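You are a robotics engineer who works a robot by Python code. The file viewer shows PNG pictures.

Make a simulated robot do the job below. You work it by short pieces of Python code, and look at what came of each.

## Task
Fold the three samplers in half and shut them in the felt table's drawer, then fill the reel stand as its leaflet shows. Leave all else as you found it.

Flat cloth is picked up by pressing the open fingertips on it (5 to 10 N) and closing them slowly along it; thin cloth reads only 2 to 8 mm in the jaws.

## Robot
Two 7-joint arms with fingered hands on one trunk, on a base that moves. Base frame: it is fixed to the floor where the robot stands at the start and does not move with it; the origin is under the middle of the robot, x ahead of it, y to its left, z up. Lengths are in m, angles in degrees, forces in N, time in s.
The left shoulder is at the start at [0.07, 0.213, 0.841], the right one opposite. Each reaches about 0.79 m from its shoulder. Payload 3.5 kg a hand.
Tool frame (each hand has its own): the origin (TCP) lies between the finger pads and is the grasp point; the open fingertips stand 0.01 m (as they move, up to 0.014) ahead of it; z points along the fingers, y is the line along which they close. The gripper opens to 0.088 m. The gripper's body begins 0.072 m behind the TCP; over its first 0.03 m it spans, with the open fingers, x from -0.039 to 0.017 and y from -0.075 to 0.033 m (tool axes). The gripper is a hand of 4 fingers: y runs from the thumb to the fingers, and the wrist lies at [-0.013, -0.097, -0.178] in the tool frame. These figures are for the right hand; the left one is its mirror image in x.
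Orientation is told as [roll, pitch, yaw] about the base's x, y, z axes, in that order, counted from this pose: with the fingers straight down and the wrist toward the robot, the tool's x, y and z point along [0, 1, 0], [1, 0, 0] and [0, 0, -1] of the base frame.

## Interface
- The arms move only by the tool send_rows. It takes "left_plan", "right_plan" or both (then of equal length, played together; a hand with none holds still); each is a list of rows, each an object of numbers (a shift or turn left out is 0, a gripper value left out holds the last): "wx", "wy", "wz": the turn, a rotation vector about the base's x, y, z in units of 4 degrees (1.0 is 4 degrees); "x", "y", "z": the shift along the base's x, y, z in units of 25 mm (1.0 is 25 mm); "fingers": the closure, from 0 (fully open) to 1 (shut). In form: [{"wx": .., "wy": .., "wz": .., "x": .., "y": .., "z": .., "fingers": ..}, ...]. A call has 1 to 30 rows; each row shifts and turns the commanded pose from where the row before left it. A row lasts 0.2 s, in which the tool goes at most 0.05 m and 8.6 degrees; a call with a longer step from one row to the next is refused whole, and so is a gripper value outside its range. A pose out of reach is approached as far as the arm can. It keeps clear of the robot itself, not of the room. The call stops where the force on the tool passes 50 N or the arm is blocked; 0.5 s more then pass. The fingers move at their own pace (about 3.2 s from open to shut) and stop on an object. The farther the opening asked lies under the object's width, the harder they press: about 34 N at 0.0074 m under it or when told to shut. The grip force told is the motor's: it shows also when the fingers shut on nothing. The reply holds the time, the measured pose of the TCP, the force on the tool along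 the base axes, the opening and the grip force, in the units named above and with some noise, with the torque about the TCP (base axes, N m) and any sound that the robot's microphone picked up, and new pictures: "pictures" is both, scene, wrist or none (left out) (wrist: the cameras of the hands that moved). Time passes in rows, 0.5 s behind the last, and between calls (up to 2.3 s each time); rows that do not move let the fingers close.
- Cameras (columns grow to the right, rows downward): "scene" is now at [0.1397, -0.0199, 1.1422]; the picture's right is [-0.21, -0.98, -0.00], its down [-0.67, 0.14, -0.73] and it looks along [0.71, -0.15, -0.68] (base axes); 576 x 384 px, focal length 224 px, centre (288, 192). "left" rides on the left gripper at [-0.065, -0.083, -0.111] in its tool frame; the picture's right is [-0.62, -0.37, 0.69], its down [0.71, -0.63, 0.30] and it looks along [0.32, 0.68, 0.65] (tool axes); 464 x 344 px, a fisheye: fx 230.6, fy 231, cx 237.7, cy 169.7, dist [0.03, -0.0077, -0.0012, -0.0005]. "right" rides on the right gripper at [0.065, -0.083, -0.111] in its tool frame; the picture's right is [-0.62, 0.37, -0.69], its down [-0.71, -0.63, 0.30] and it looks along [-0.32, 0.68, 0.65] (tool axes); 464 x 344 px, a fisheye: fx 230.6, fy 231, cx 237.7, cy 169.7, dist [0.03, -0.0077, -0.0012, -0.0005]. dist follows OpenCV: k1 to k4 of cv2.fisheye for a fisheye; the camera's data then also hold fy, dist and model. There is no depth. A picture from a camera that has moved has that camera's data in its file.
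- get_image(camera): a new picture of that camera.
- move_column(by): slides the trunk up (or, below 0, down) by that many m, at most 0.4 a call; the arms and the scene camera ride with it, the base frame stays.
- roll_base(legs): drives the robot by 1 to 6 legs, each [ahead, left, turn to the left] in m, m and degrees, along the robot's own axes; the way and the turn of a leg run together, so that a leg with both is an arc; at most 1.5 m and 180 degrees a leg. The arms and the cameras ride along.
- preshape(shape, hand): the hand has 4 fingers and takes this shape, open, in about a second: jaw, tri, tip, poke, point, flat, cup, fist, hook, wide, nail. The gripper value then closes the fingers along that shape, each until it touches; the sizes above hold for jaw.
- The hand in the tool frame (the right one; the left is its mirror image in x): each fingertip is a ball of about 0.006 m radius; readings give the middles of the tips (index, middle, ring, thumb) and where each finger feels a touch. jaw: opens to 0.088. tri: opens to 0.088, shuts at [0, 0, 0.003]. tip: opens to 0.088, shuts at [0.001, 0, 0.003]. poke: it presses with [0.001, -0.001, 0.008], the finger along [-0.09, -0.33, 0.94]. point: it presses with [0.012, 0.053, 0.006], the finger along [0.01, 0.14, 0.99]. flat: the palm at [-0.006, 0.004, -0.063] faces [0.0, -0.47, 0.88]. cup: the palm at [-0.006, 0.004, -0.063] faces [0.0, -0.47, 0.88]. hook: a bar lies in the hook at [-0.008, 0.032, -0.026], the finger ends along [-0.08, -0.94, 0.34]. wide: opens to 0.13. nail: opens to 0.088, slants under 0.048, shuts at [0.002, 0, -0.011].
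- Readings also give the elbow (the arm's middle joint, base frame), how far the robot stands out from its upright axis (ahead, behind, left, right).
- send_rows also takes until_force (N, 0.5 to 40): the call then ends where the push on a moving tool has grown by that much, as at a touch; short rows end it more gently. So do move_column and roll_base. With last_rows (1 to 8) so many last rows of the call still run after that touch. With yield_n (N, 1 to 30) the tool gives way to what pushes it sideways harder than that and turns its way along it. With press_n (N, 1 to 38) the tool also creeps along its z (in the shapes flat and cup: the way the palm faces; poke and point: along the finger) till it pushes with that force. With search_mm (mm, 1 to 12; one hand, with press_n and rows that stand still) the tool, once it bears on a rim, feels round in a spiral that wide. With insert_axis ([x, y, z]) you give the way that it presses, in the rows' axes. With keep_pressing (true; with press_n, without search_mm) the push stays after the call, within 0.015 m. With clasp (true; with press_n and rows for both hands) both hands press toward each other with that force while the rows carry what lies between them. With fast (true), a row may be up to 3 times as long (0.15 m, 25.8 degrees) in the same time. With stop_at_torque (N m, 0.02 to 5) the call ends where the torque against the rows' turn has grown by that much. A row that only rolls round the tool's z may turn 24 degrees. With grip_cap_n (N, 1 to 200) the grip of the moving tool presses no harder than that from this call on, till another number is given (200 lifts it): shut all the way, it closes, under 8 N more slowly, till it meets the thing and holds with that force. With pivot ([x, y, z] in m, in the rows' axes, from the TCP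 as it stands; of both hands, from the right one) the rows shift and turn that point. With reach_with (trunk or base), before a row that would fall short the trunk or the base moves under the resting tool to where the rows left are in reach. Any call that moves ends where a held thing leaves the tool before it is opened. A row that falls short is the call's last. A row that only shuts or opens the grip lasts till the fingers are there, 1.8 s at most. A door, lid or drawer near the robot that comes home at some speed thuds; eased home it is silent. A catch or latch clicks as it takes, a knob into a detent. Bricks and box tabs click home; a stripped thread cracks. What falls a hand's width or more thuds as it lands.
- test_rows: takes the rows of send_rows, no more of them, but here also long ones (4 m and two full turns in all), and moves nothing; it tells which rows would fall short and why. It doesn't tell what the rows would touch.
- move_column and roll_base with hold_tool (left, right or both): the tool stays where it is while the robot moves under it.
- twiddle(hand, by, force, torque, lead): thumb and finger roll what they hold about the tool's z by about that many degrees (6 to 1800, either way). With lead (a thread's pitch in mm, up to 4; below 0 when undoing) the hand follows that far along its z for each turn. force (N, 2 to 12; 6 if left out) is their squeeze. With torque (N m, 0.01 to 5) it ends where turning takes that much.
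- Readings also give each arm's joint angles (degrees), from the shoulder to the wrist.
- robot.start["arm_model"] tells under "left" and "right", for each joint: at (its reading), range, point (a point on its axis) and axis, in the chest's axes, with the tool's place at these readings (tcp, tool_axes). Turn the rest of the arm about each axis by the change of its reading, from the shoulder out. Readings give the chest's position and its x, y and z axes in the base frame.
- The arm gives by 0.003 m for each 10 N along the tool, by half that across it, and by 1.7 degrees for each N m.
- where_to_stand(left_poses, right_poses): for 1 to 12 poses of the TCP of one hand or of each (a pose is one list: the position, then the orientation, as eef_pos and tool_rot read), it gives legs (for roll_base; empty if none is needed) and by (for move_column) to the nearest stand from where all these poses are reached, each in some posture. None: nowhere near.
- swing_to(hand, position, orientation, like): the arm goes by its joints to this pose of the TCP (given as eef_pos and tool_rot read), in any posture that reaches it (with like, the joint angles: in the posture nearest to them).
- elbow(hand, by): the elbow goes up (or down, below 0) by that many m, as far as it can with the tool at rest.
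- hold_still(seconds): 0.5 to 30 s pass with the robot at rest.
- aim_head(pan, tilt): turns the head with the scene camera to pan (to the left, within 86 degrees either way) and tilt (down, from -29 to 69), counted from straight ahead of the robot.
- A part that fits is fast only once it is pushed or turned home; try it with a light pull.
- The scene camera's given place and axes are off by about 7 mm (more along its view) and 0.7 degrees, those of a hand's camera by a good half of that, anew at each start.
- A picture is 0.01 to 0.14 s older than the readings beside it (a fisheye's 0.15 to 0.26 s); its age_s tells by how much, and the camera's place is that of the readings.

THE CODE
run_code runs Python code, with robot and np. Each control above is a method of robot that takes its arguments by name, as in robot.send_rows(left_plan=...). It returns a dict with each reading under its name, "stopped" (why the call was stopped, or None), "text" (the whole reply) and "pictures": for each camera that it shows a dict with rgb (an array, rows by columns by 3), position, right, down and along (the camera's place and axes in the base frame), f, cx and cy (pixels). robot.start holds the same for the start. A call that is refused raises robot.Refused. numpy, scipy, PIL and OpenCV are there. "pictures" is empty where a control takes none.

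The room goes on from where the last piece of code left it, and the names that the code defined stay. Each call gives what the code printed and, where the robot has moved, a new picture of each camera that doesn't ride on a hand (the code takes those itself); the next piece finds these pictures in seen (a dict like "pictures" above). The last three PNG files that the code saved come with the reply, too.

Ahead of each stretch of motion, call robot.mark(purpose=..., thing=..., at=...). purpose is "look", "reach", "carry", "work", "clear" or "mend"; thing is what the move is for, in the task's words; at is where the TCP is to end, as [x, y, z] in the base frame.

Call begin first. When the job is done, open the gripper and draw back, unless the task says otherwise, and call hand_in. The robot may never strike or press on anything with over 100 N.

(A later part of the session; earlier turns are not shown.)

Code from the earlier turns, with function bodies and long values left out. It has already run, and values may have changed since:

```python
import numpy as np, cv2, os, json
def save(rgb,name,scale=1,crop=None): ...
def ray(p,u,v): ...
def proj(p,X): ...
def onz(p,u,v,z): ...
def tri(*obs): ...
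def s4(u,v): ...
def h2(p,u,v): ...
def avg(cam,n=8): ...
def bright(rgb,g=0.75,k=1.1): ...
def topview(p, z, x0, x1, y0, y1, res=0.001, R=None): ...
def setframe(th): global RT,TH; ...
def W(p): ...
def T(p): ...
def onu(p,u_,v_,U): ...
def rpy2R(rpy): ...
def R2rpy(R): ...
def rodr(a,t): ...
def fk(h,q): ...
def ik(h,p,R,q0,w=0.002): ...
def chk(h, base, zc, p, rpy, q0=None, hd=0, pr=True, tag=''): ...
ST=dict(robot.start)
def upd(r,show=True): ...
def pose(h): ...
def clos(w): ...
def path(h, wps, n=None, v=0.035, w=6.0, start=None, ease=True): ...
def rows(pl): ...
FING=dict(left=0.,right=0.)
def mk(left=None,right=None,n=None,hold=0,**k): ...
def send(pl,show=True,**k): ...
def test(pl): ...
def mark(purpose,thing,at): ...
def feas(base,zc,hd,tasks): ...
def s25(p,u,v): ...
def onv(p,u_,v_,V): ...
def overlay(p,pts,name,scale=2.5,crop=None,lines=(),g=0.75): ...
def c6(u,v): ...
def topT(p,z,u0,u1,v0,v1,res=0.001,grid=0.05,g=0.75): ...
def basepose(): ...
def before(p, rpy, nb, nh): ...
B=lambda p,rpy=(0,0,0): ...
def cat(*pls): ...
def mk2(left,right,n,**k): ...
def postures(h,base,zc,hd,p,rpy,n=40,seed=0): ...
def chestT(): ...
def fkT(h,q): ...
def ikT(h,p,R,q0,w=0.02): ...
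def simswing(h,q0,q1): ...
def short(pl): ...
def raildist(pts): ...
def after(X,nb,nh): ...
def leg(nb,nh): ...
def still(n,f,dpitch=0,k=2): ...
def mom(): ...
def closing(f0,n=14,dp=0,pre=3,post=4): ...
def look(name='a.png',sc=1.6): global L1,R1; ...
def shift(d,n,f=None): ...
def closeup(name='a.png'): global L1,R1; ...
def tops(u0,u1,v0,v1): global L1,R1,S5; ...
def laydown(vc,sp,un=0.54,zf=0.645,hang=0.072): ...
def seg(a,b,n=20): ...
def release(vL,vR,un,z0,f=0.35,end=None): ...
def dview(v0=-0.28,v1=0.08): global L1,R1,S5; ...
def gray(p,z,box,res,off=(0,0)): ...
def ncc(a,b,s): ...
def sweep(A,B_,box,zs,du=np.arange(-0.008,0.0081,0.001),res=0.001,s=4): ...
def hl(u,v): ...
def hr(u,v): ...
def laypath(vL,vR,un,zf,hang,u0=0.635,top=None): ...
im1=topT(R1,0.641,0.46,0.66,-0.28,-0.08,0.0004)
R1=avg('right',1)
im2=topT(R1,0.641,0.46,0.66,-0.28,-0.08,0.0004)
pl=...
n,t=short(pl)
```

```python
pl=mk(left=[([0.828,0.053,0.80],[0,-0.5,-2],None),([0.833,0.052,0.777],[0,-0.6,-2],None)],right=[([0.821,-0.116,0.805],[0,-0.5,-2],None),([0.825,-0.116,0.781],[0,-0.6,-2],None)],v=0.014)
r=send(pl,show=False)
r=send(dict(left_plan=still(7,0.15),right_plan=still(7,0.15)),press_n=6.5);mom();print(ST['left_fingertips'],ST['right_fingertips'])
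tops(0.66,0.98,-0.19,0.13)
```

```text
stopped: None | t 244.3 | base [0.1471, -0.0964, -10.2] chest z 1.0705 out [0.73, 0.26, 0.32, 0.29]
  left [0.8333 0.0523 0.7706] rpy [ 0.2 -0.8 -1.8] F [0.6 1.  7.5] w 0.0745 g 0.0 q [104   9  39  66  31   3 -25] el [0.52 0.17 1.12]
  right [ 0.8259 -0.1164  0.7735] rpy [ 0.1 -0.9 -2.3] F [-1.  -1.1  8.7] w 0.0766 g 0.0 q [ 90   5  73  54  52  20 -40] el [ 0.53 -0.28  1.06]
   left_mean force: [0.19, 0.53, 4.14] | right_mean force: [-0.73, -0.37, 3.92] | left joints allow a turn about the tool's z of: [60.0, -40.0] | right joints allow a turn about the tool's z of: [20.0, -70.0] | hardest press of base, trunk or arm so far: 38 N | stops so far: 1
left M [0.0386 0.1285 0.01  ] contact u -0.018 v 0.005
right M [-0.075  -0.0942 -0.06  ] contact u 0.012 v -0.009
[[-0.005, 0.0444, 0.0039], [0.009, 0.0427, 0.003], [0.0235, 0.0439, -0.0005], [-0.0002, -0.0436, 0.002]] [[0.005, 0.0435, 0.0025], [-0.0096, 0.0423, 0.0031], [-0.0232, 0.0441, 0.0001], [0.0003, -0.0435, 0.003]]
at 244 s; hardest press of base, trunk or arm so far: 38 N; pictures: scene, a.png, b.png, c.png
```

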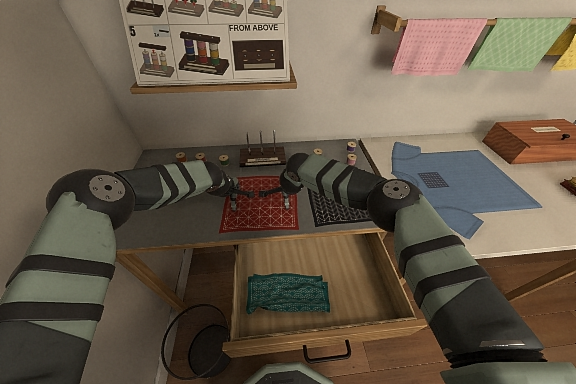

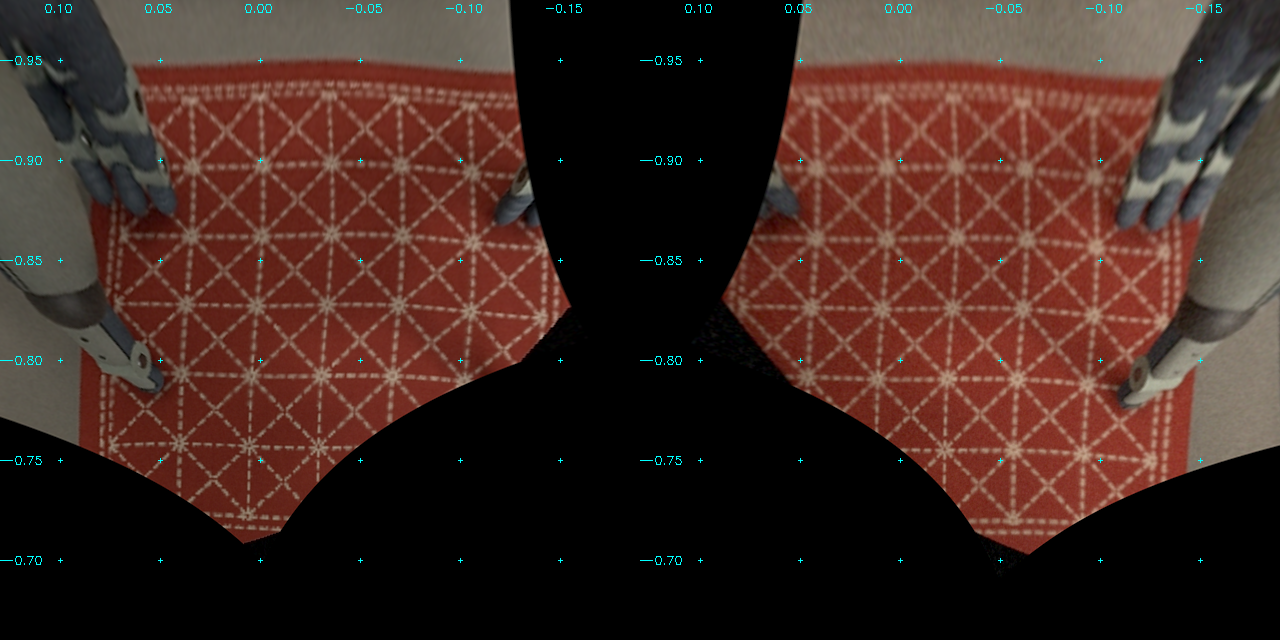

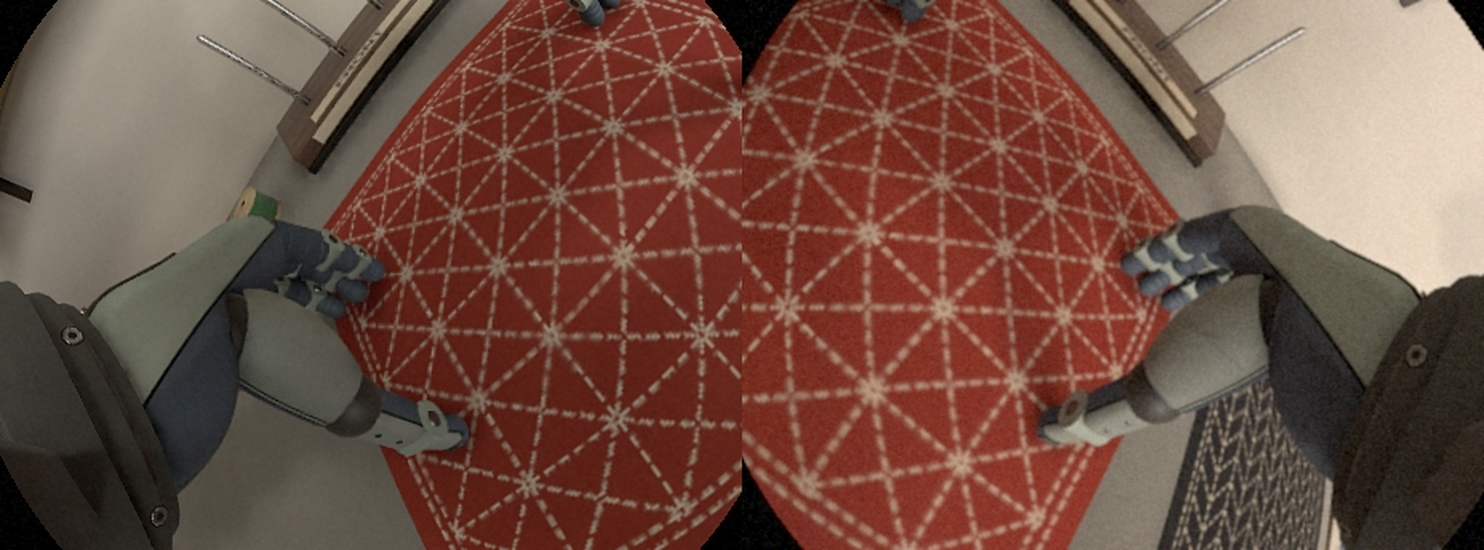

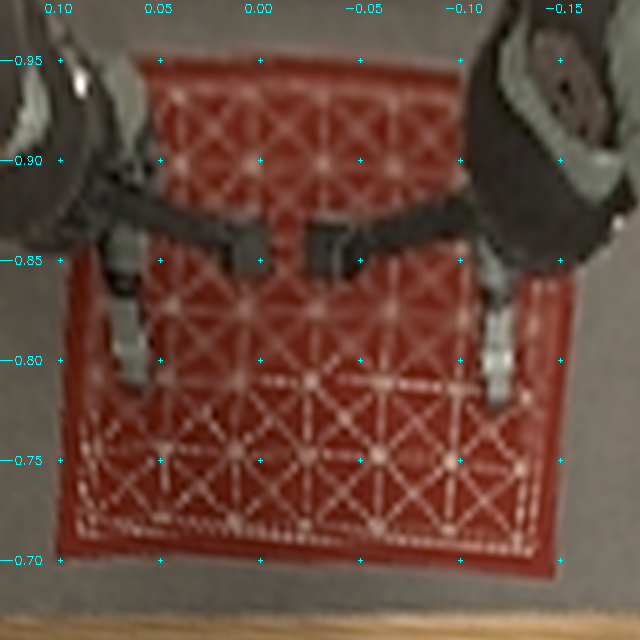

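```python
print(pose('left')[0], pose('right')[0], FING)
mark('work','red sampler',[0.83,-0.03,0.772])
r=send(dict(left_plan=still(24,1.0),right_plan=still(24,1.0)),press_n=6,grip_cap_n=7.5)
print(r['text'])
tops(0.66,0.98,-0.19,0.13)
```

```text
[0.8333 0.0523 0.7706] [ 0.8259 -0.1164  0.7735] {'left': 0.15, 'right': 0.15}
stopped: None | t 253.5 | base [0.1471, -0.0964, -10.2] chest z 1.0704 out [0.72, 0.26, 0.32, 0.29]
  left [0.8339 0.0515 0.7709] rpy [ 0. -1. -2.] F [ 1.7 -0.4  6.1] w 0.0174 g 7.1 q [104   9  39  66  30   3 -25] el [0.52 0.17 1.12]
  right [ 0.8252 -0.116   0.7731] rpy [ 0.2 -0.7 -2.1] F [-1.5  0.   6.3] w 0.0078 g 7.0 q [ 90   5  73  54  52  20 -40] el [ 0.53 -0.28  1.06]
   left_mean force: [0.97, -0.28, 5.82] | right_mean force: [-1.27, 0.41, 5.94] | left joints allow a turn about the tool's z of: [60.0, -40.0] | right joints allow a turn about the tool's z of: [20.0, -70.0] | hardest press of base, trunk or arm so far: 38 N | stops so far: 1
clock: 253.5
left_eef_pos: [0.8304, -0.0918, 0.7709]
left_tool_rot: [0.0, -1.0, -11.8]
left_ft_force: [1.6, -0.7, 6.1]
left_mean force: [0.97, -0.28, 5.82]
left_moment: [-0.04, -0.11, -0.01]
left_grip_width: 0.0174
left_grasp_force: 7.1
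left_shape: jaw
left_fingertips: [[-0.0034, 0.0059, 0.0023], [0.0102, 0.0241, 0.0029], [0.0231, 0.0122, -0.0001], [-0.0002, -0.006, 0.0001]]
left_joint angles: [104.0, 9.2, 38.7, 66.1, 30.4, 3.3, -24.7]
left_elbow: [0.546, 0.0778, 1.1198]
right_eef_pos: [0.7932, -0.2553, 0.7731]
right_tool_rot: [0.2, -0.7, -11.9]
right_ft_force: [-1.5, 0.3, 6.3]
right_mean force: [-1.27, 0.41, 5.94]
right_moment: [-0.03, -0.11, 0.01]
right_grip_width: 0.0078
right_grasp_force: 7.0
right_shape: jaw
right_fingertips: [[0.005, 0.0078, 0.0015], [-0.0093, 0.0139, 0.0024], [-0.0229, 0.0059, -0.0005], [-0.0006, -0.0042, 0.0003]]
right_joint angles: [90.3, 4.7, 72.8, 53.9, 52.5, 19.5, -39.9]
right_elbow: [0.472, -0.3671, 1.0629]
left joints allow a turn about the tool's z of: [60.0, -40.0]
right joints allow a turn about the tool's z of: [20.0, -70.0]
trunk travel left (down, up): [-0.633, 0.207]
robot x, y, heading: [0.1471, -0.0964, -10.2]
stands out: [0.72, 0.26, 0.32, 0.29]
chest position: [0.1513, -0.0968, 1.0704]
chest axes: [[0.9844, -0.1757, -0.0026], [0.1757, 0.9844, -0.0001], [0.0025, -0.0004, 1.0]]
head pan, tilt: [-5.0, 47.0]
hardest press of base, trunk or arm so far: 38 N
stops so far: 1
at 254 s; hardest press of base, trunk or arm so far: 38 N; pictures: scene, a.png, b.png, c.png
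```

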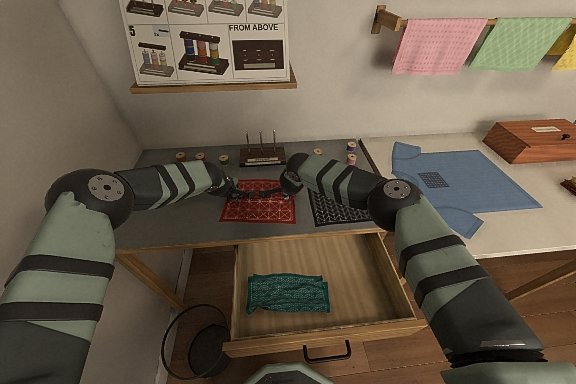

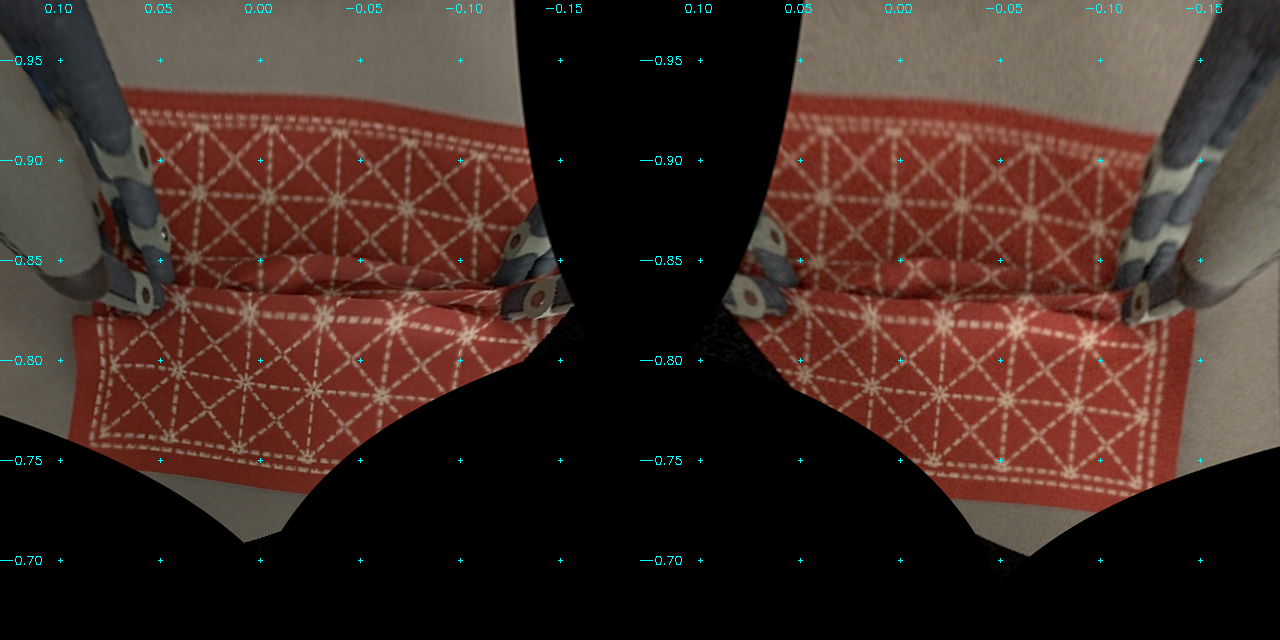

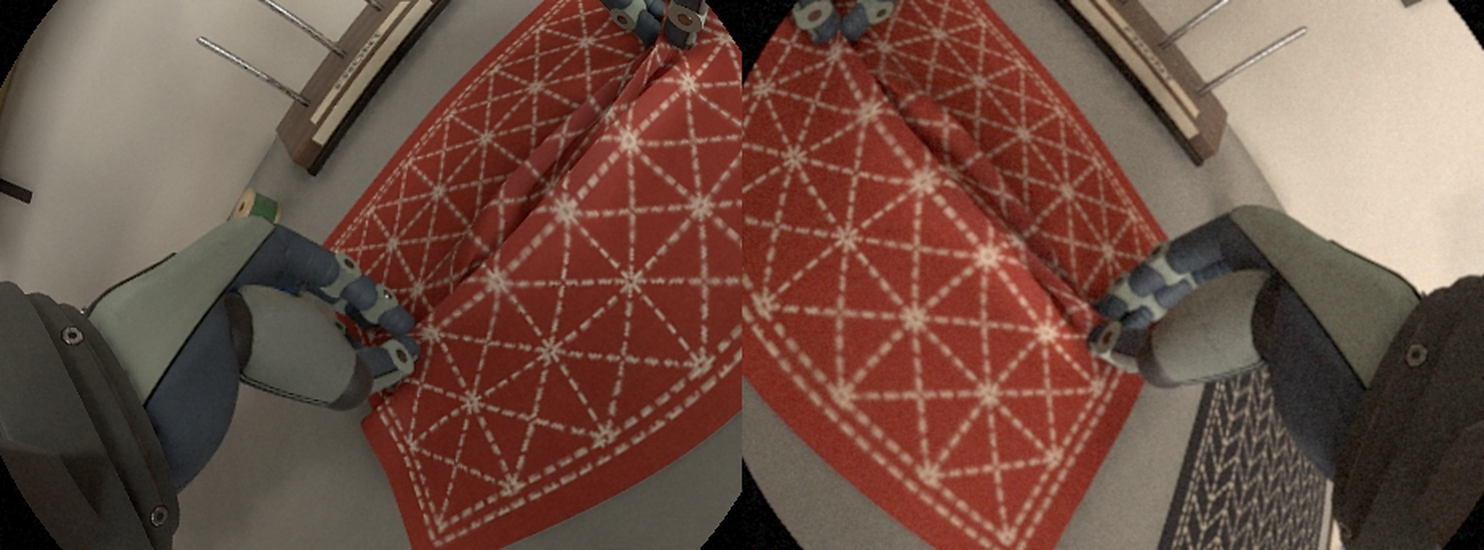

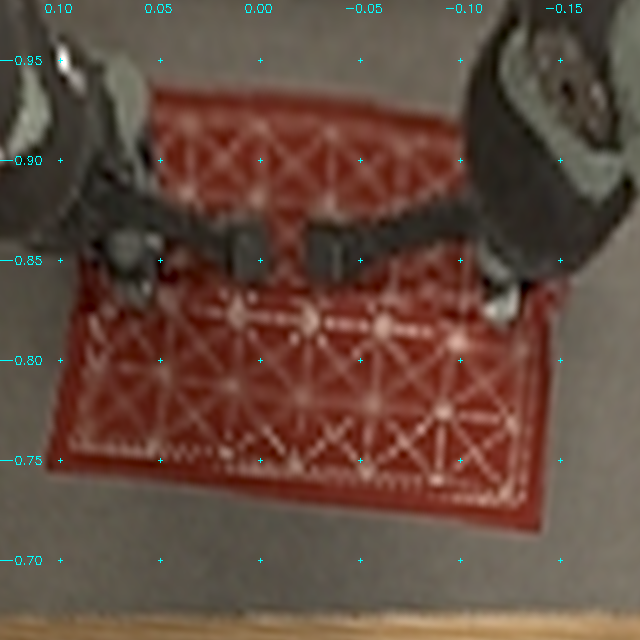

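```python
pL,RL=pose('left'); pR,RR=pose('right')
mark('work','red sampler',[0.83,-0.03,0.815])
L=shift([0,0,0.004],1,1.0)+still(5,1.0)+shift([0,0,0.04],6,1.0)
print(L[:2], len(L))
r=send(dict(left_plan=L,right_plan=L))
print(r['left_fingertips'],r['right_fingertips'])
closeup('a.png')
```

```text
[{'x': 0.0, 'y': 0.0, 'z': 0.16, 'fingers': 1.0}, {'fingers': 1.0}] 12
stopped: None | t 256.4 | base [0.1471, -0.0964, -10.2] chest z 1.0705 out [0.72, 0.26, 0.32, 0.29]
  left [0.833  0.0515 0.8104] rpy [ 0.  -0.5 -2. ] F [-0.4 -0.2  0.1] w 0.0072 g 7.5 q [110  10  39  69  33   0 -24] el [0.52 0.18 1.15]
  right [ 0.8247 -0.1162  0.8137] rpy [ 0.2 -0.4 -2.1] F [-0.   0.2 -1. ] w 0.0074 g 7.4 q [ 95   6  74  57  57  18 -38] el [ 0.53 -0.29  1.09]
   left joints allow a turn about the tool's z of: [70.0, -40.0] | right joints allow a turn about the tool's z of: [30.0, -70.0] | hardest press of base, trunk or arm so far: 38 N | stops so far: 1
[[-0.0051, 0.0051, 0.0041], [0.009, 0.0188, 0.0026], [0.0232, 0.0075, -0.0001], [0.0002, -0.0042, 0.0013]] [[0.0052, 0.0094, 0.0035], [-0.0089, 0.0141, 0.0028], [-0.0231, 0.0073, -0.0004], [0.0007, -0.0013, 0.0007]]
at 257 s; hardest press of base, trunk or arm so far: 38 N; pictures: scene, a.png
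```

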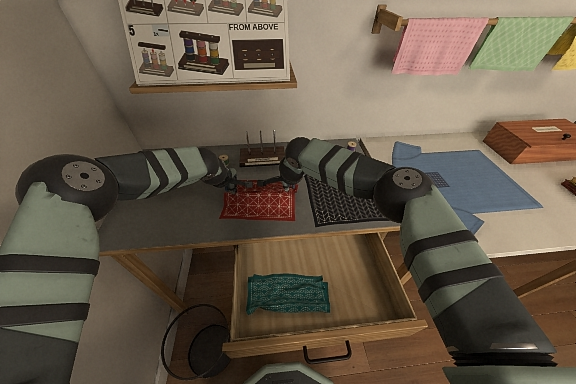

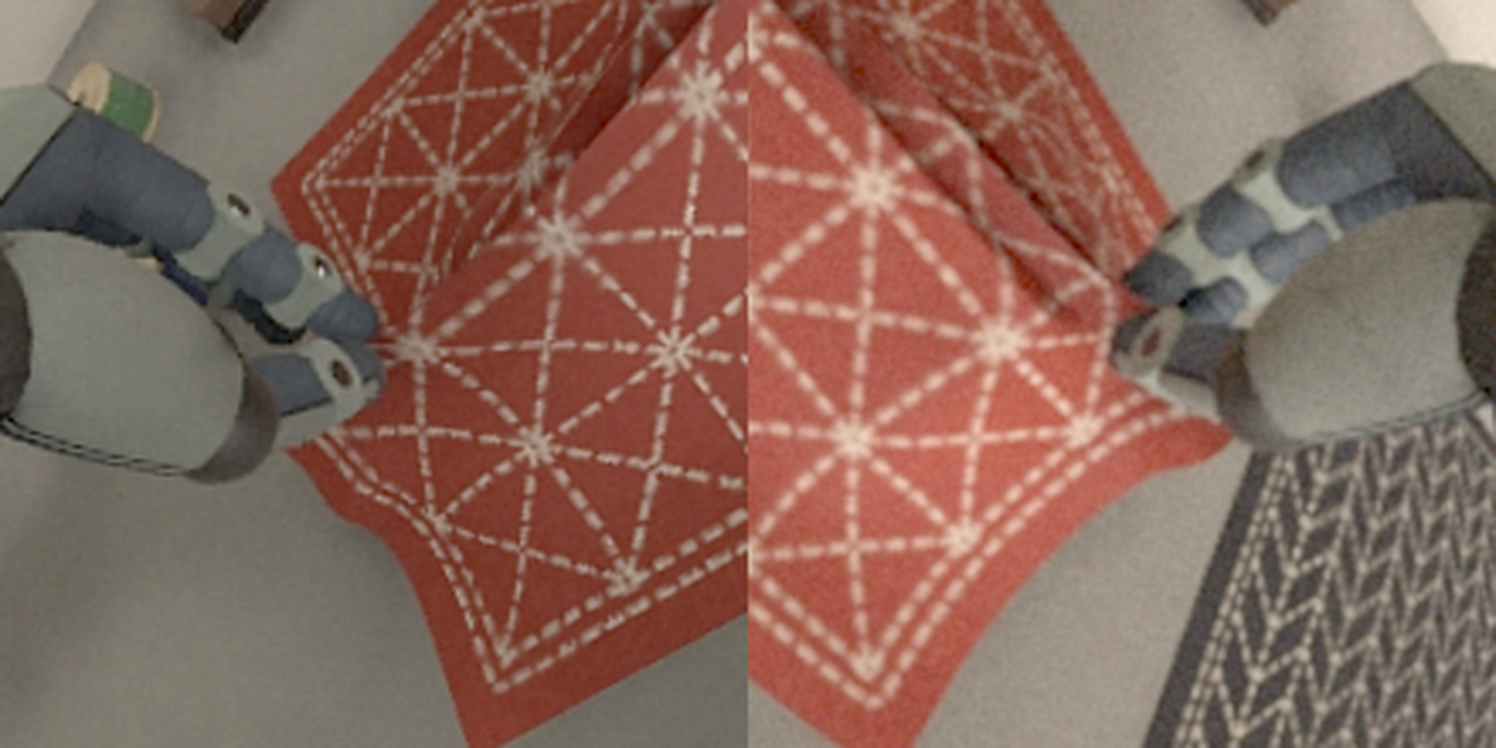

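```python
print(laypath(-0.19,-0.36,0.54,0.639,0.08))
pL,RL=pose('left'); pR,RR=pose('right')
mark('carry','red sampler',[0.80,-0.03,0.89])
pl=mk(left=[([0.805,0.0515,0.885],[0,-5,0],1.0)],right=[([0.805,-0.1165,0.889],[0,-5,0],1.0)],v=0.012)
print(short(pl),len(pl['left_plan']))
r=send(pl)
print(r['left_fingertips'],r['right_fingertips'])
closeup('a.png')
```

```text
{'left': [([0.635, -0.19, 0.733], [0, -24, 0], 1.0), ([0.6, -0.19, 0.707], [0, -19, 0], 1.0), ([0.562, -0.19, 0.675], [0, -9, 0], 1.0), ([0.54, -0.19, 0.655], [0, -4, 0], 1.0)], 'right': [([0.635, -0.36, 0.737], [0, -24, 0], 1.0), ([0.6, -0.36, 0.711], [0, -19, 0], 1.0), ([0.562, -0.36, 0.679], [0, -9, 0], 1.0), ([0.54, -0.36, 0.659], [0, -4, 0], 1.0)]}
(0, 'every row is in reach\nleft fingertips at the last pose, as now bent (base frame): [[0.807, -0.091, 0.882], [0.82, -0.081, 0.884], [0.812, -0.065, 0.886], [0.797, -0.086, 0.884]]\nright fingertips at the last pose, as now bent (base frame): [[0.783, -0.249, 0.887], [0.786, -0.264, 0.888], [0.776, -0.276, 0.89], [0.771, -0.252, 0.889]]') 9
stopped: None | t 259.3 | base [0.1471, -0.0964, -10.2] chest z 1.0689 out [0.69, 0.26, 0.34, 0.32]
  left [0.8052 0.0515 0.8853] rpy [ 0.1 -4.9 -0.1] F [-0.2 -0.2 -0.1] w 0.007 g 7.3 q [123  14  42  86  39   6 -17] el [0.49 0.2  1.21]
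  right [ 0.8051 -0.1162  0.8899] rpy [-0.  -4.7  0.2] F [ 0.1  0.4 -0.5] w 0.0074 g 8.0 q [103  12  79  72  65  21 -33] el [ 0.52 -0.32  1.13]
   left joints allow a turn about the tool's z of: [100.0, -50.0] | right joints allow a turn about the tool's z of: [40.0, -100.0] | hardest press of base, trunk or arm so far: 38 N | stops so far: 1
[[-0.0051, 0.0051, 0.0041], [0.0097, 0.0167, 0.0022], [0.0229, 0.0062, -0.0003], [0.0005, -0.0055, 0.0012]] [[0.0052, 0.0094, 0.0035], [-0.0089, 0.0141, 0.0028], [-0.0231, 0.0073, -0.0004], [0.0007, -0.0013, 0.0007]]
at 260 s; hardest press of base, trunk or arm so far: 38 N; pictures: scene, a.png
```

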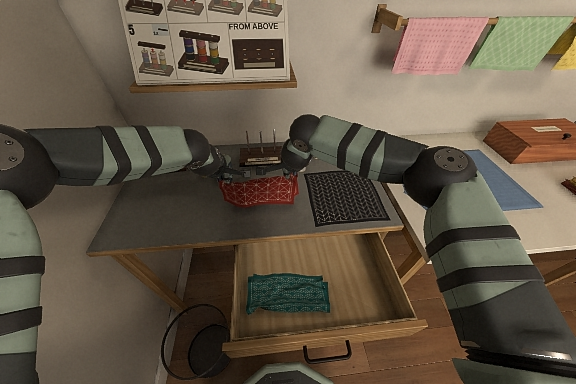

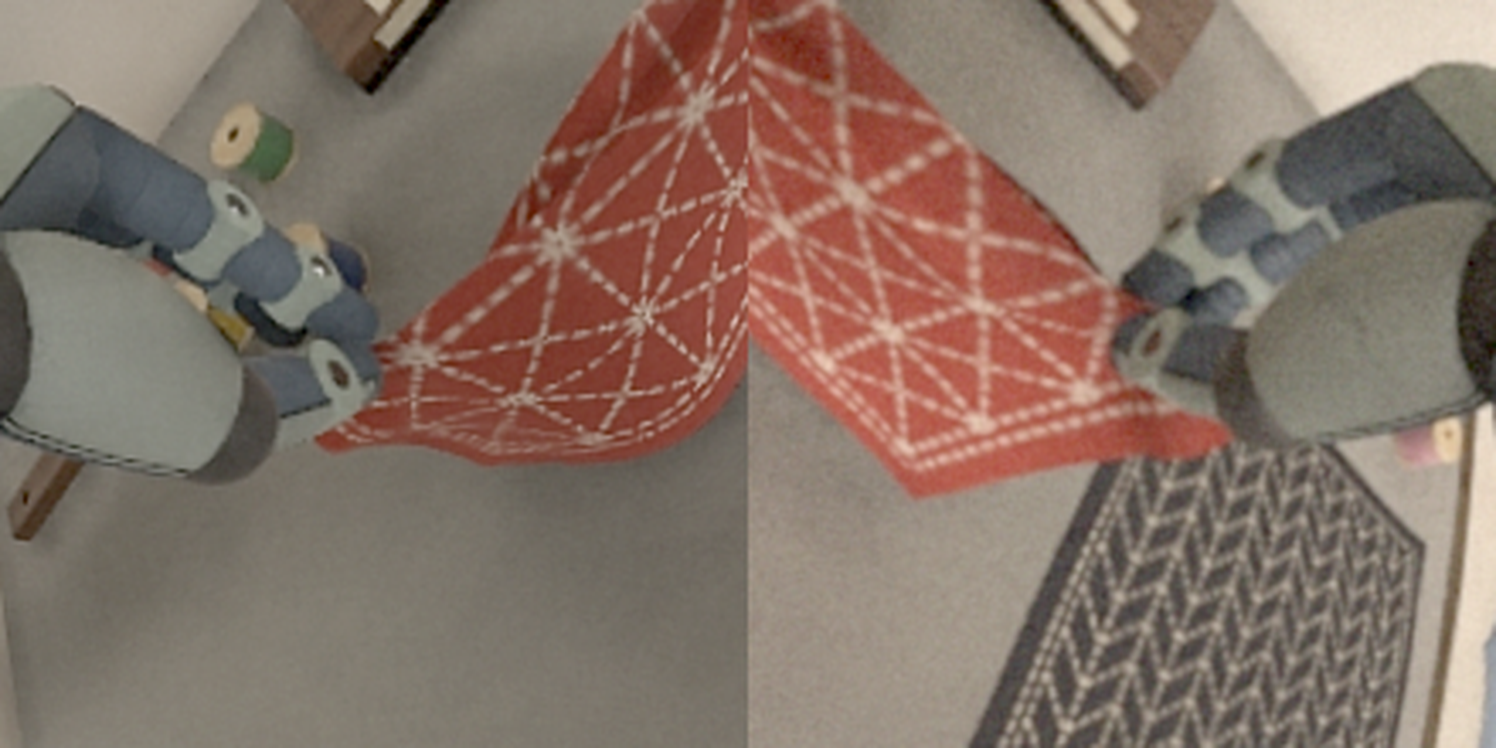

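```python
S=avg('scene',3)
save(bright(S['rgb']),'a.png',8,(200,150,340,240))
L1=avg('left',1);R1=avg('right',1)
save(np.hstack([bright(L1['rgb']),bright(R1['rgb'])]),'b.png',1.6)
for px in [(226,201),(260,205),(297,201)]:
    print(onu(S,px,0.805))
print(basepose())
```

```text
Traceback (most recent call last):
  File "code78", line 6, in <module>
    print(onu(S,px,0.805))
          ~~~^^^^^^^^^^^^
TypeError: onu() missing 1 required positional argument: 'U'
at 260 s; hardest press of base, trunk or arm so far: 38 N; pictures: a.png, b.png
```

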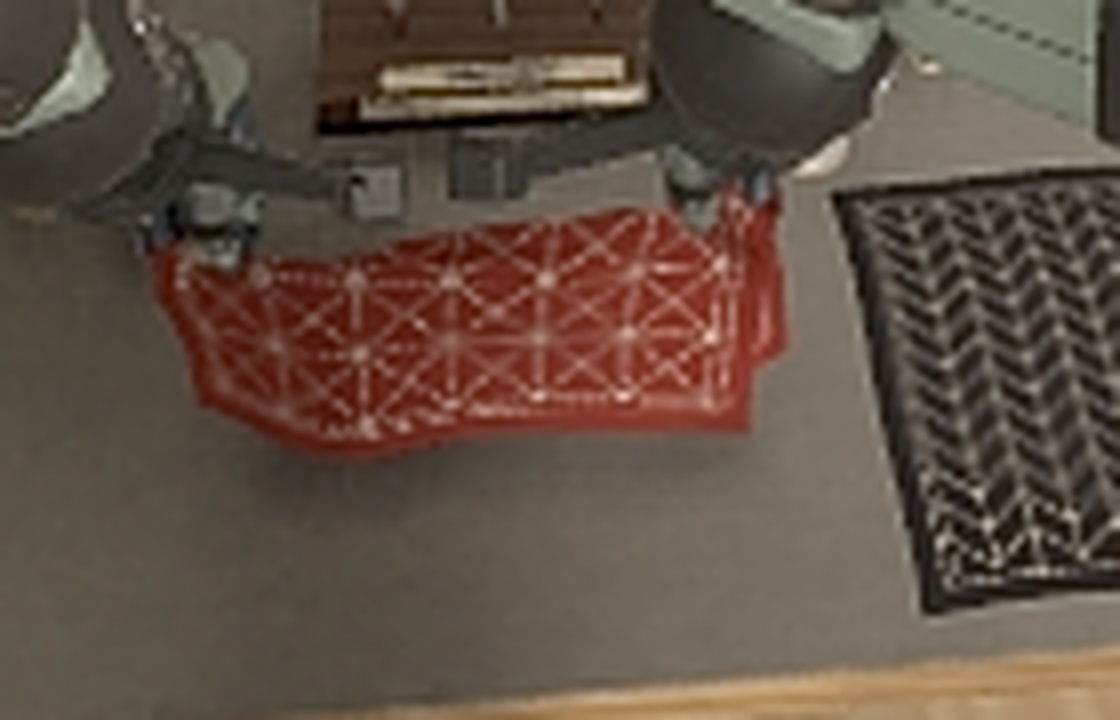

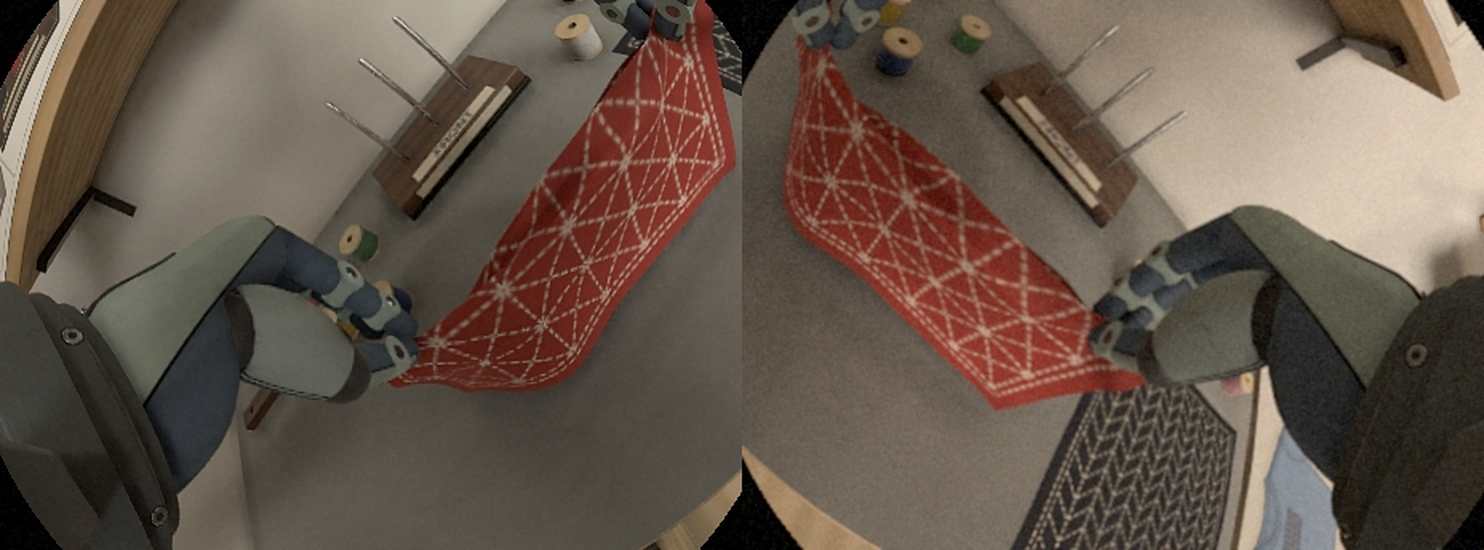

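```python
NB,NH=(0.16,-0.27),0
vL,vR=-0.192,-0.360
a=B([0.76,vL,0.900],[0,-10,0]); b=B([0.76,vR,0.904],[0,-10,0])
print(a[0],b[0])
mark('carry','red sampler',[0.76,-0.276,0.90])
pl=mk(left=[(a[0],a[1],1.0)],right=[(b[0],b[1],1.0)],v=0.013)
print(short(pl)[0],len(pl['left_plan']))
r=send(pl)
r=robot.roll_base(legs=[leg(NB,NH)]); upd(r,True)
print(basepose())
closeup('a.png')
```

```text
[0.7619 0.0044 0.9   ] [ 0.7608 -0.1636  0.904 ]
0 8
stopped: None | t 262.0 | base [0.1471, -0.0964, -10.2] chest z 1.0699 out [0.64, 0.26, 0.32, 0.38]
  left [0.7612 0.0039 0.8999] rpy [ 0.1 -9.8 -0.2] F [-0.4 -0.3  0.2] w 0.007 g 7.9 q [126  12  47  98  46  16  -6] el [0.48 0.18 1.23]
  right [ 0.7608 -0.1643  0.9034] rpy [ -0.  -10.   -0.4] F [-0.1  0.3 -0.5] w 0.0074 g 7.2 q [106  25  79  96  68  30 -22] el [ 0.5  -0.39  1.14]
   left joints allow a turn about the tool's z of: [150.0, -50.0] | right joints allow a turn about the tool's z of: [50.0, -150.0] | hardest press of base, trunk or arm so far: 38 N | stops so far: 1
stopped: None | t 264.3 | base [0.1145, -0.2967, -10.1] chest z 1.0698 out [0.64, 0.26, 0.32, 0.38]
  left [ 0.7601 -0.1962  0.9002] rpy [ -0.1 -10.2  -0.1] F [-0.8 -0.1  0.1] w 0.007 g 7.1 q [126  12  47  99  46  17  -5] el [ 0.48 -0.02  1.23]
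  right [ 0.7597 -0.3644  0.9034] rpy [ -0.1 -10.4  -0.2] F [-0.4  0.  -0.5] w 0.0074 g 7.2 q [106  26  79  97  68  31 -22] el [ 0.5  -0.59  1.14]
   hardest press of base, trunk or arm so far: 38 N | stops so far: 1
(array([ 0.1635, -0.2728]), np.float64(-0.2599999999999998))
at 265 s; hardest press of base, trunk or arm so far: 38 N; pictures: scene, a.png
```

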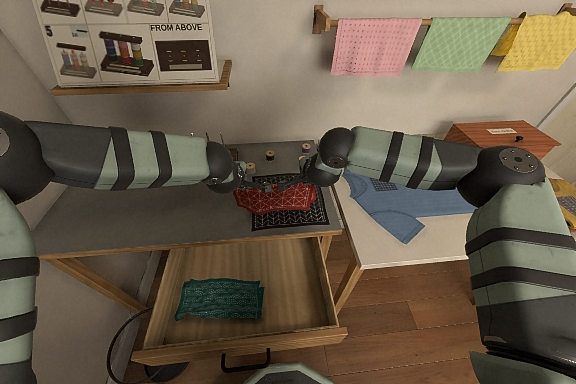

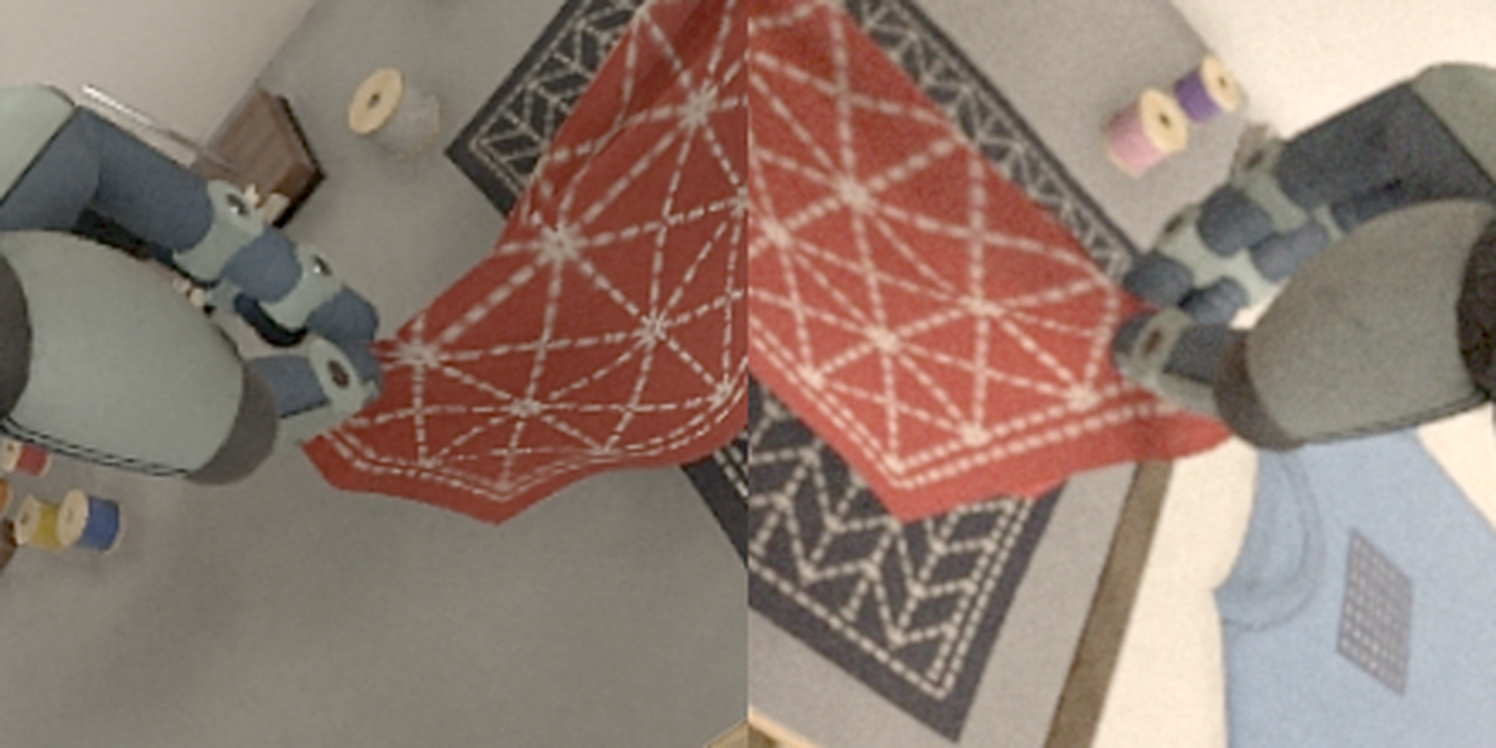

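```python
vL,vR=-0.192,-0.360
mark('carry','red sampler',[0.635,-0.276,0.78])
w={h:[([0.675,v,0.897+dz],[0,-18,0],1.0),([0.64,v,0.86+dz],[0,-22,0],1.0),([0.635,v,0.785+dz],[0,-24,0],1.0)] for h,v,dz in (('left',vL,-0.004),('right',vR,0))}
pl=mk(**w,v=0.015)
print(short(pl),len(pl['left_plan']))
if short(pl)[0]==0:
    r=send(pl,until_force=6)
    dview(-0.45,-0.09)
```

```text
(1, 'left hand would fall short: row 16 (row 16: the arm would meet the other arm; short by 0.008 m and 0.0 degrees; another posture of the arm reaches the last pose; with reach_with the robot looks for a place from which the rows are in reach)\nleft fingertips at the last pose, as now bent (base frame): [[0.598, -0.303, 0.78], [0.611, -0.292, 0.786], [0.602, -0.276, 0.784], [0.589, -0.296, 0.778]]\nright fingertips at the last pose, as now bent (base frame): [[0.574, -0.46, 0.786], [0.576, -0.475, 0.788], [0.566, -0.487, 0.788], [0.563, -0.463, 0.784]]') 18
at 265 s; hardest press of base, trunk or arm so far: 38 N; pictures: scene
```

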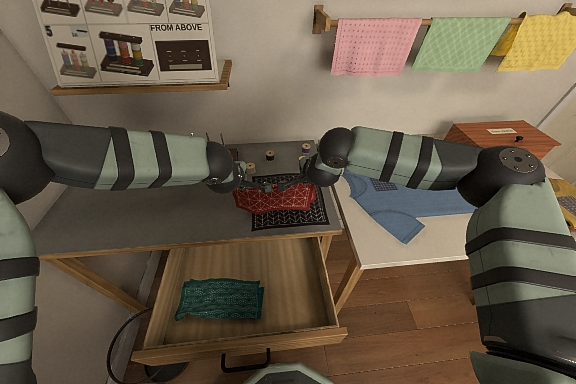

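```python
vL,vR=-0.190,-0.361
def tweak(w,yl=-1.5,yr=1.5):
    return {h:[(p,[o[0],o[1],o[2]+(yl if h=='left' else yr)],f) for p,o,f in x] for h,x in w.items()}
w={h:[([0.675,v,0.897+dz],[0,-18,0],1.0),([0.64,v,0.86+dz],[0,-22,0],1.0),([0.635,v,0.785+dz],[0,-24,0],1.0)] for h,v,dz in (('left',vL,-0.004),('right',vR,0))}
pl=mk(**tweak(w),v=0.015)
print(short(pl),len(pl['left_plan']))
if short(pl)[0]==0:
    r=send(pl,until_force=6)
    dview(-0.45,-0.09)
```

```text
(0, 'every row is in reach\nleft fingertips at the last pose, as now bent (base frame): [[0.599, -0.301, 0.78], [0.611, -0.29, 0.786], [0.603, -0.274, 0.784], [0.589, -0.294, 0.779]]\nright fingertips at the last pose, as now bent (base frame): [[0.574, -0.461, 0.786], [0.576, -0.475, 0.788], [0.567, -0.488, 0.788], [0.562, -0.464, 0.784]]') 18
stopped: None | t 274.6 | base [0.1145, -0.2967, -10.1] chest z 1.0702 out [0.51, 0.26, 0.28, 0.28]
  left [ 0.6354 -0.1899  0.7811] rpy [ -0.1 -24.   -1.4] F [-0.4 -0.2  0.6] w 0.007 g 7.6 q [112 -14  32 124  76  57  60] el [ 0.5  -0.15  1.15]
  right [ 0.6351 -0.3615  0.7856] rpy [  0.1 -24.    1.2] F [ 0.   0.4 -0.7] w 0.0074 g 7.4 q [112 -11  33 125  76  58  59] el [ 0.5  -0.41  1.16]
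   left joints allow a turn about the tool's z of: [0.0, 0.0] | right joints allow a turn about the tool's z of: [0.0, 0.0] | hardest press of base, trunk or arm so far: 38 N | stops so far: 1
at 275 s; hardest press of base, trunk or arm so far: 38 N; pictures: scene, a.png, b.png, c.png
```

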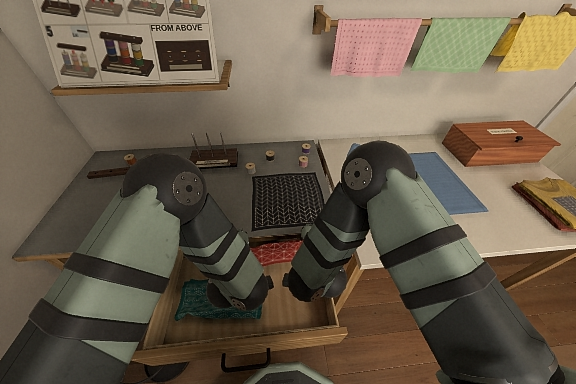

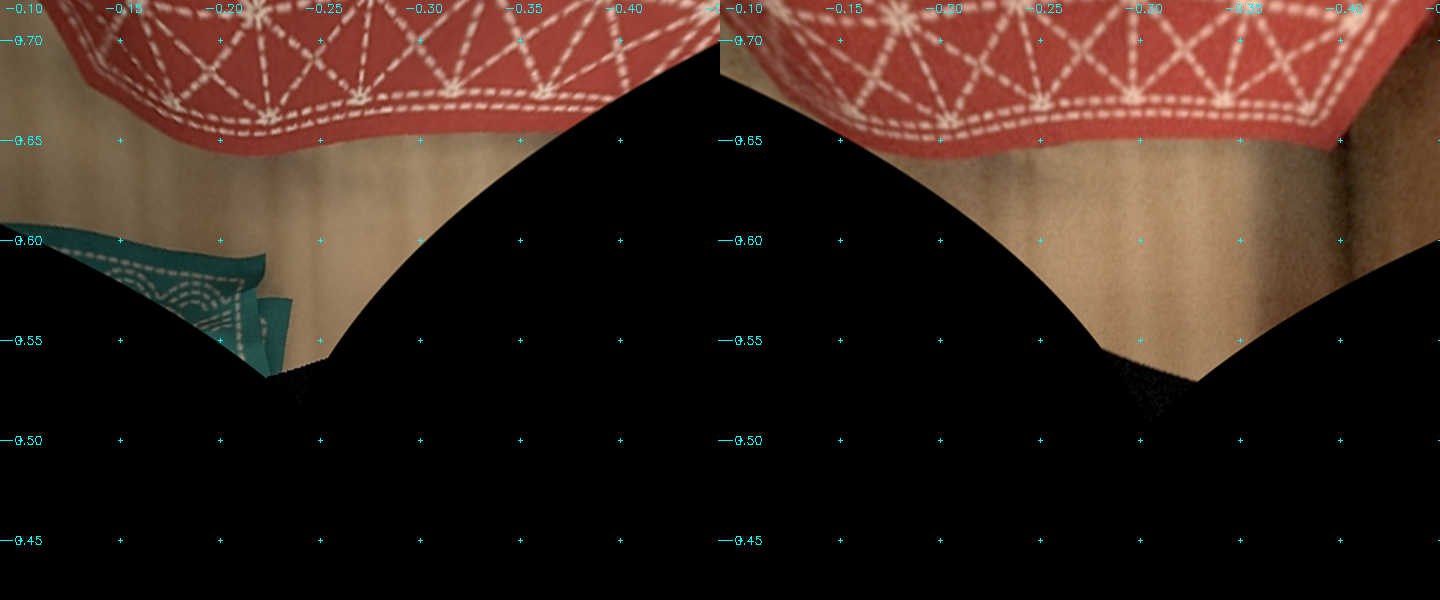

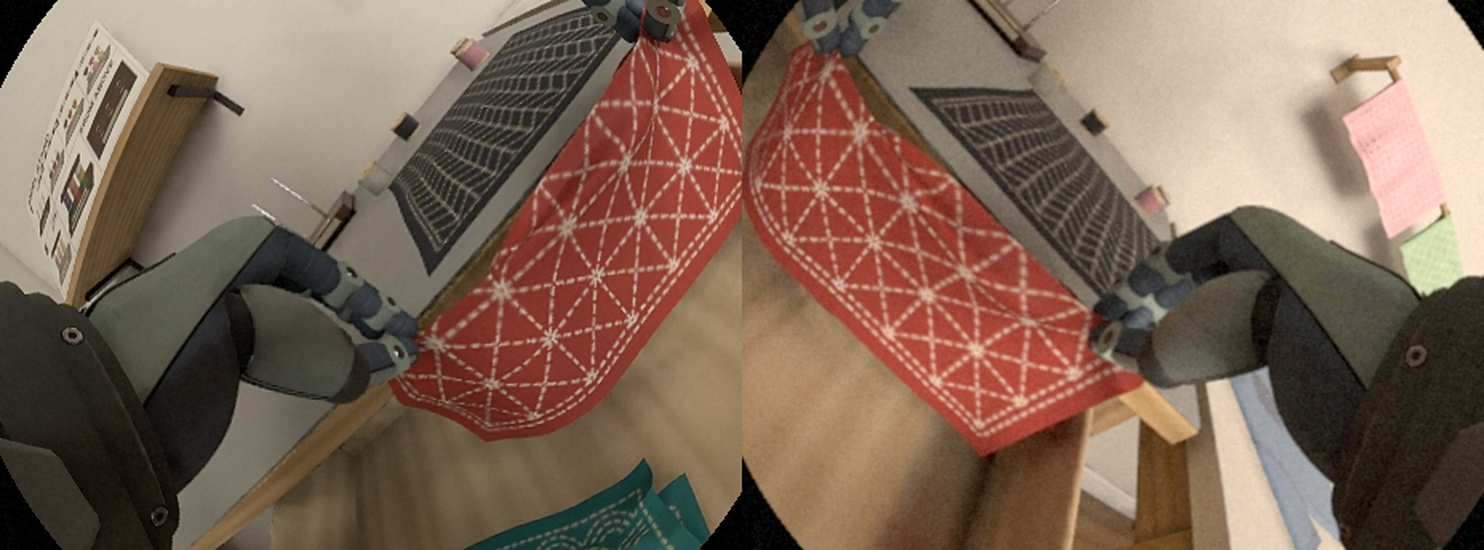

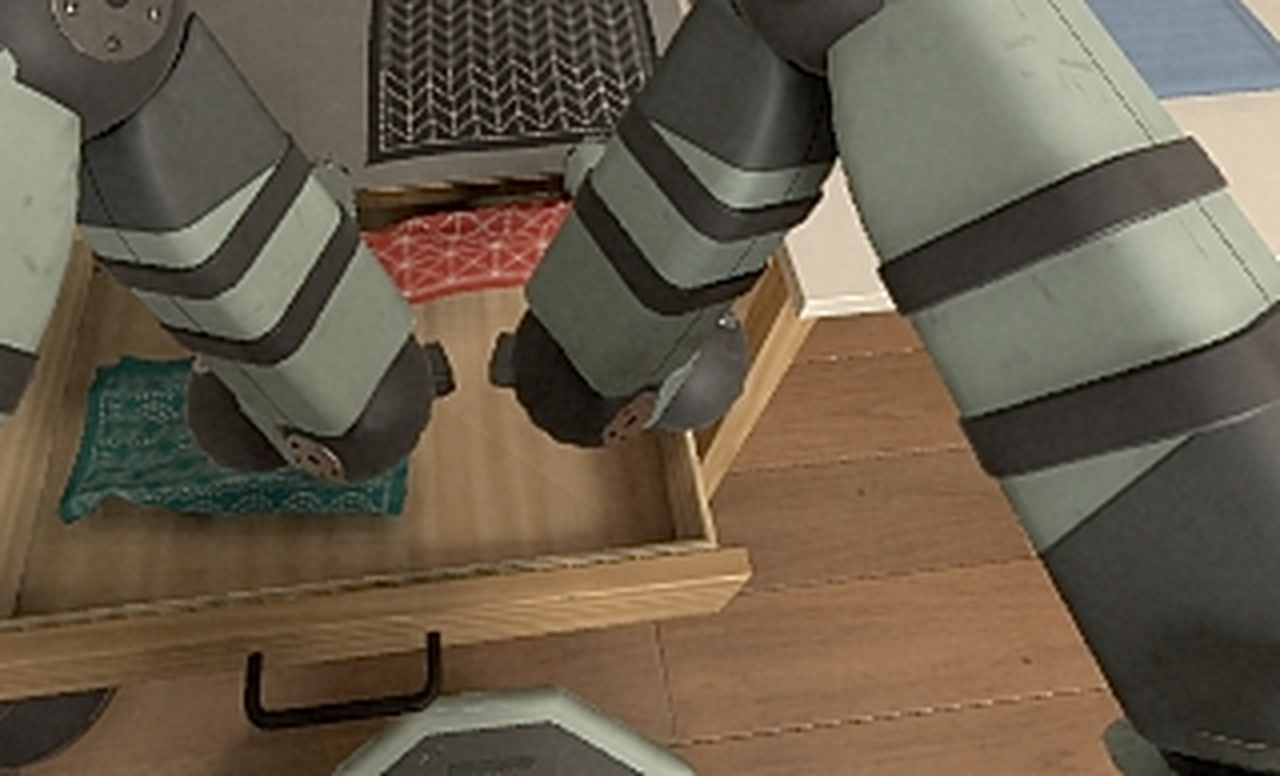

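```python
un=0.55
w=laypath(vL,vR,un,0.639,0.095,u0=0.638)
w['left']=[(np.array(p)+[0,0,dz],o,f) for (p,o,f),dz in zip(w['left'],(0,0,0.005,0.010))]
mark('carry','red sampler',[un,-0.276,0.662])
pl=mk(**tweak(w),v=0.014)
print(w,short(pl),len(pl['left_plan']))
if short(pl)[0]==0:
    r=send(pl,until_force=5)
    dview(-0.45,-0.09)
```

```text
{'left': [(array([ 0.638, -0.19 ,  0.748]), [0, -24, 0], 1.0), (array([ 0.603, -0.19 ,  0.722]), [0, -19, 0], 1.0), (array([ 0.572, -0.19 ,  0.68 ]), [0, -9, 0], 1.0), (array([ 0.55 , -0.19 ,  0.665]), [0, -4, 0], 1.0)], 'right': [([0.638, -0.361, 0.752], [0, -24, 0], 1.0), ([0.603, -0.361, 0.726], [0, -19, 0], 1.0), ([0.5720000000000001, -0.361, 0.679], [0, -9, 0], 1.0), ([0.55, -0.361, 0.659], [0, -4, 0], 1.0)]} (1, 'left hand would fall short: row 7 (row 7: the arm would meet the other arm; short by 0.007 m and 1.0 degrees; another posture of the arm reaches the last pose; with reach_with the robot looks for a place from which the rows are in reach)\nleft fingertips at the last pose, as now bent (base frame): [[0.514, -0.286, 0.662], [0.528, -0.276, 0.664], [0.52, -0.26, 0.666], [0.505, -0.279, 0.664]]\nright fingertips at the last pose, as now bent (base frame): [[0.49, -0.446, 0.657], [0.493, -0.46, 0.657], [0.483, -0.473, 0.659], [0.478, -0.449, 0.658]]') 16
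at 276 s; hardest press of base, trunk or arm so far: 38 N; pictures: scene
```

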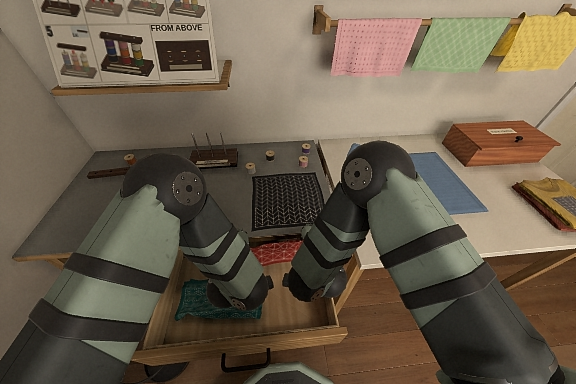

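```python
for y in (3,4.5,6):
    pl=mk(**tweak(w,-y,y),v=0.014)
    s=short(pl); print(y,s[0],s[1][:200])
    if s[0]==0: break
if s[0]==0:
    r=send(pl,until_force=5)
    dview(-0.45,-0.09)
```

```text
3 0 every row is in reach
left fingertips at the last pose, as now bent (base frame): [[0.513, -0.286, 0.662], [0.528, -0.276, 0.664], [0.52, -0.26, 0.666], [0.505, -0.279, 0.664]]
right fingertips at the
stopped: None | t 283.6 | base [0.1145, -0.2967, -10.1] chest z 1.0698 out [0.44, 0.26, 0.27, 0.27]
  left [ 0.5502 -0.1893  0.6651] rpy [ 0.1 -4.  -3.2] F [-0.3 -0.2  0.1] w 0.007 g 7.2 q [ 99  -9  30 121  55  55  37] el [ 0.52 -0.12  1.09]
  right [ 0.5491 -0.3611  0.6591] rpy [-0.  -4.1  3.2] F [ 0.3  0.6 -0.3] w 0.0074 g 7.6 q [ 99 -11  27 121  50  56  36] el [ 0.52 -0.42  1.09]
   left joints allow a turn about the tool's z of: [0.0, -20.0] | right joints allow a turn about the tool's z of: [10.0, 0.0] | hardest press of base, trunk or arm so far: 38 N | stops so far: 1
at 284 s; hardest press of base, trunk or arm so far: 38 N; pictures: scene, a.png, b.png, c.png
```

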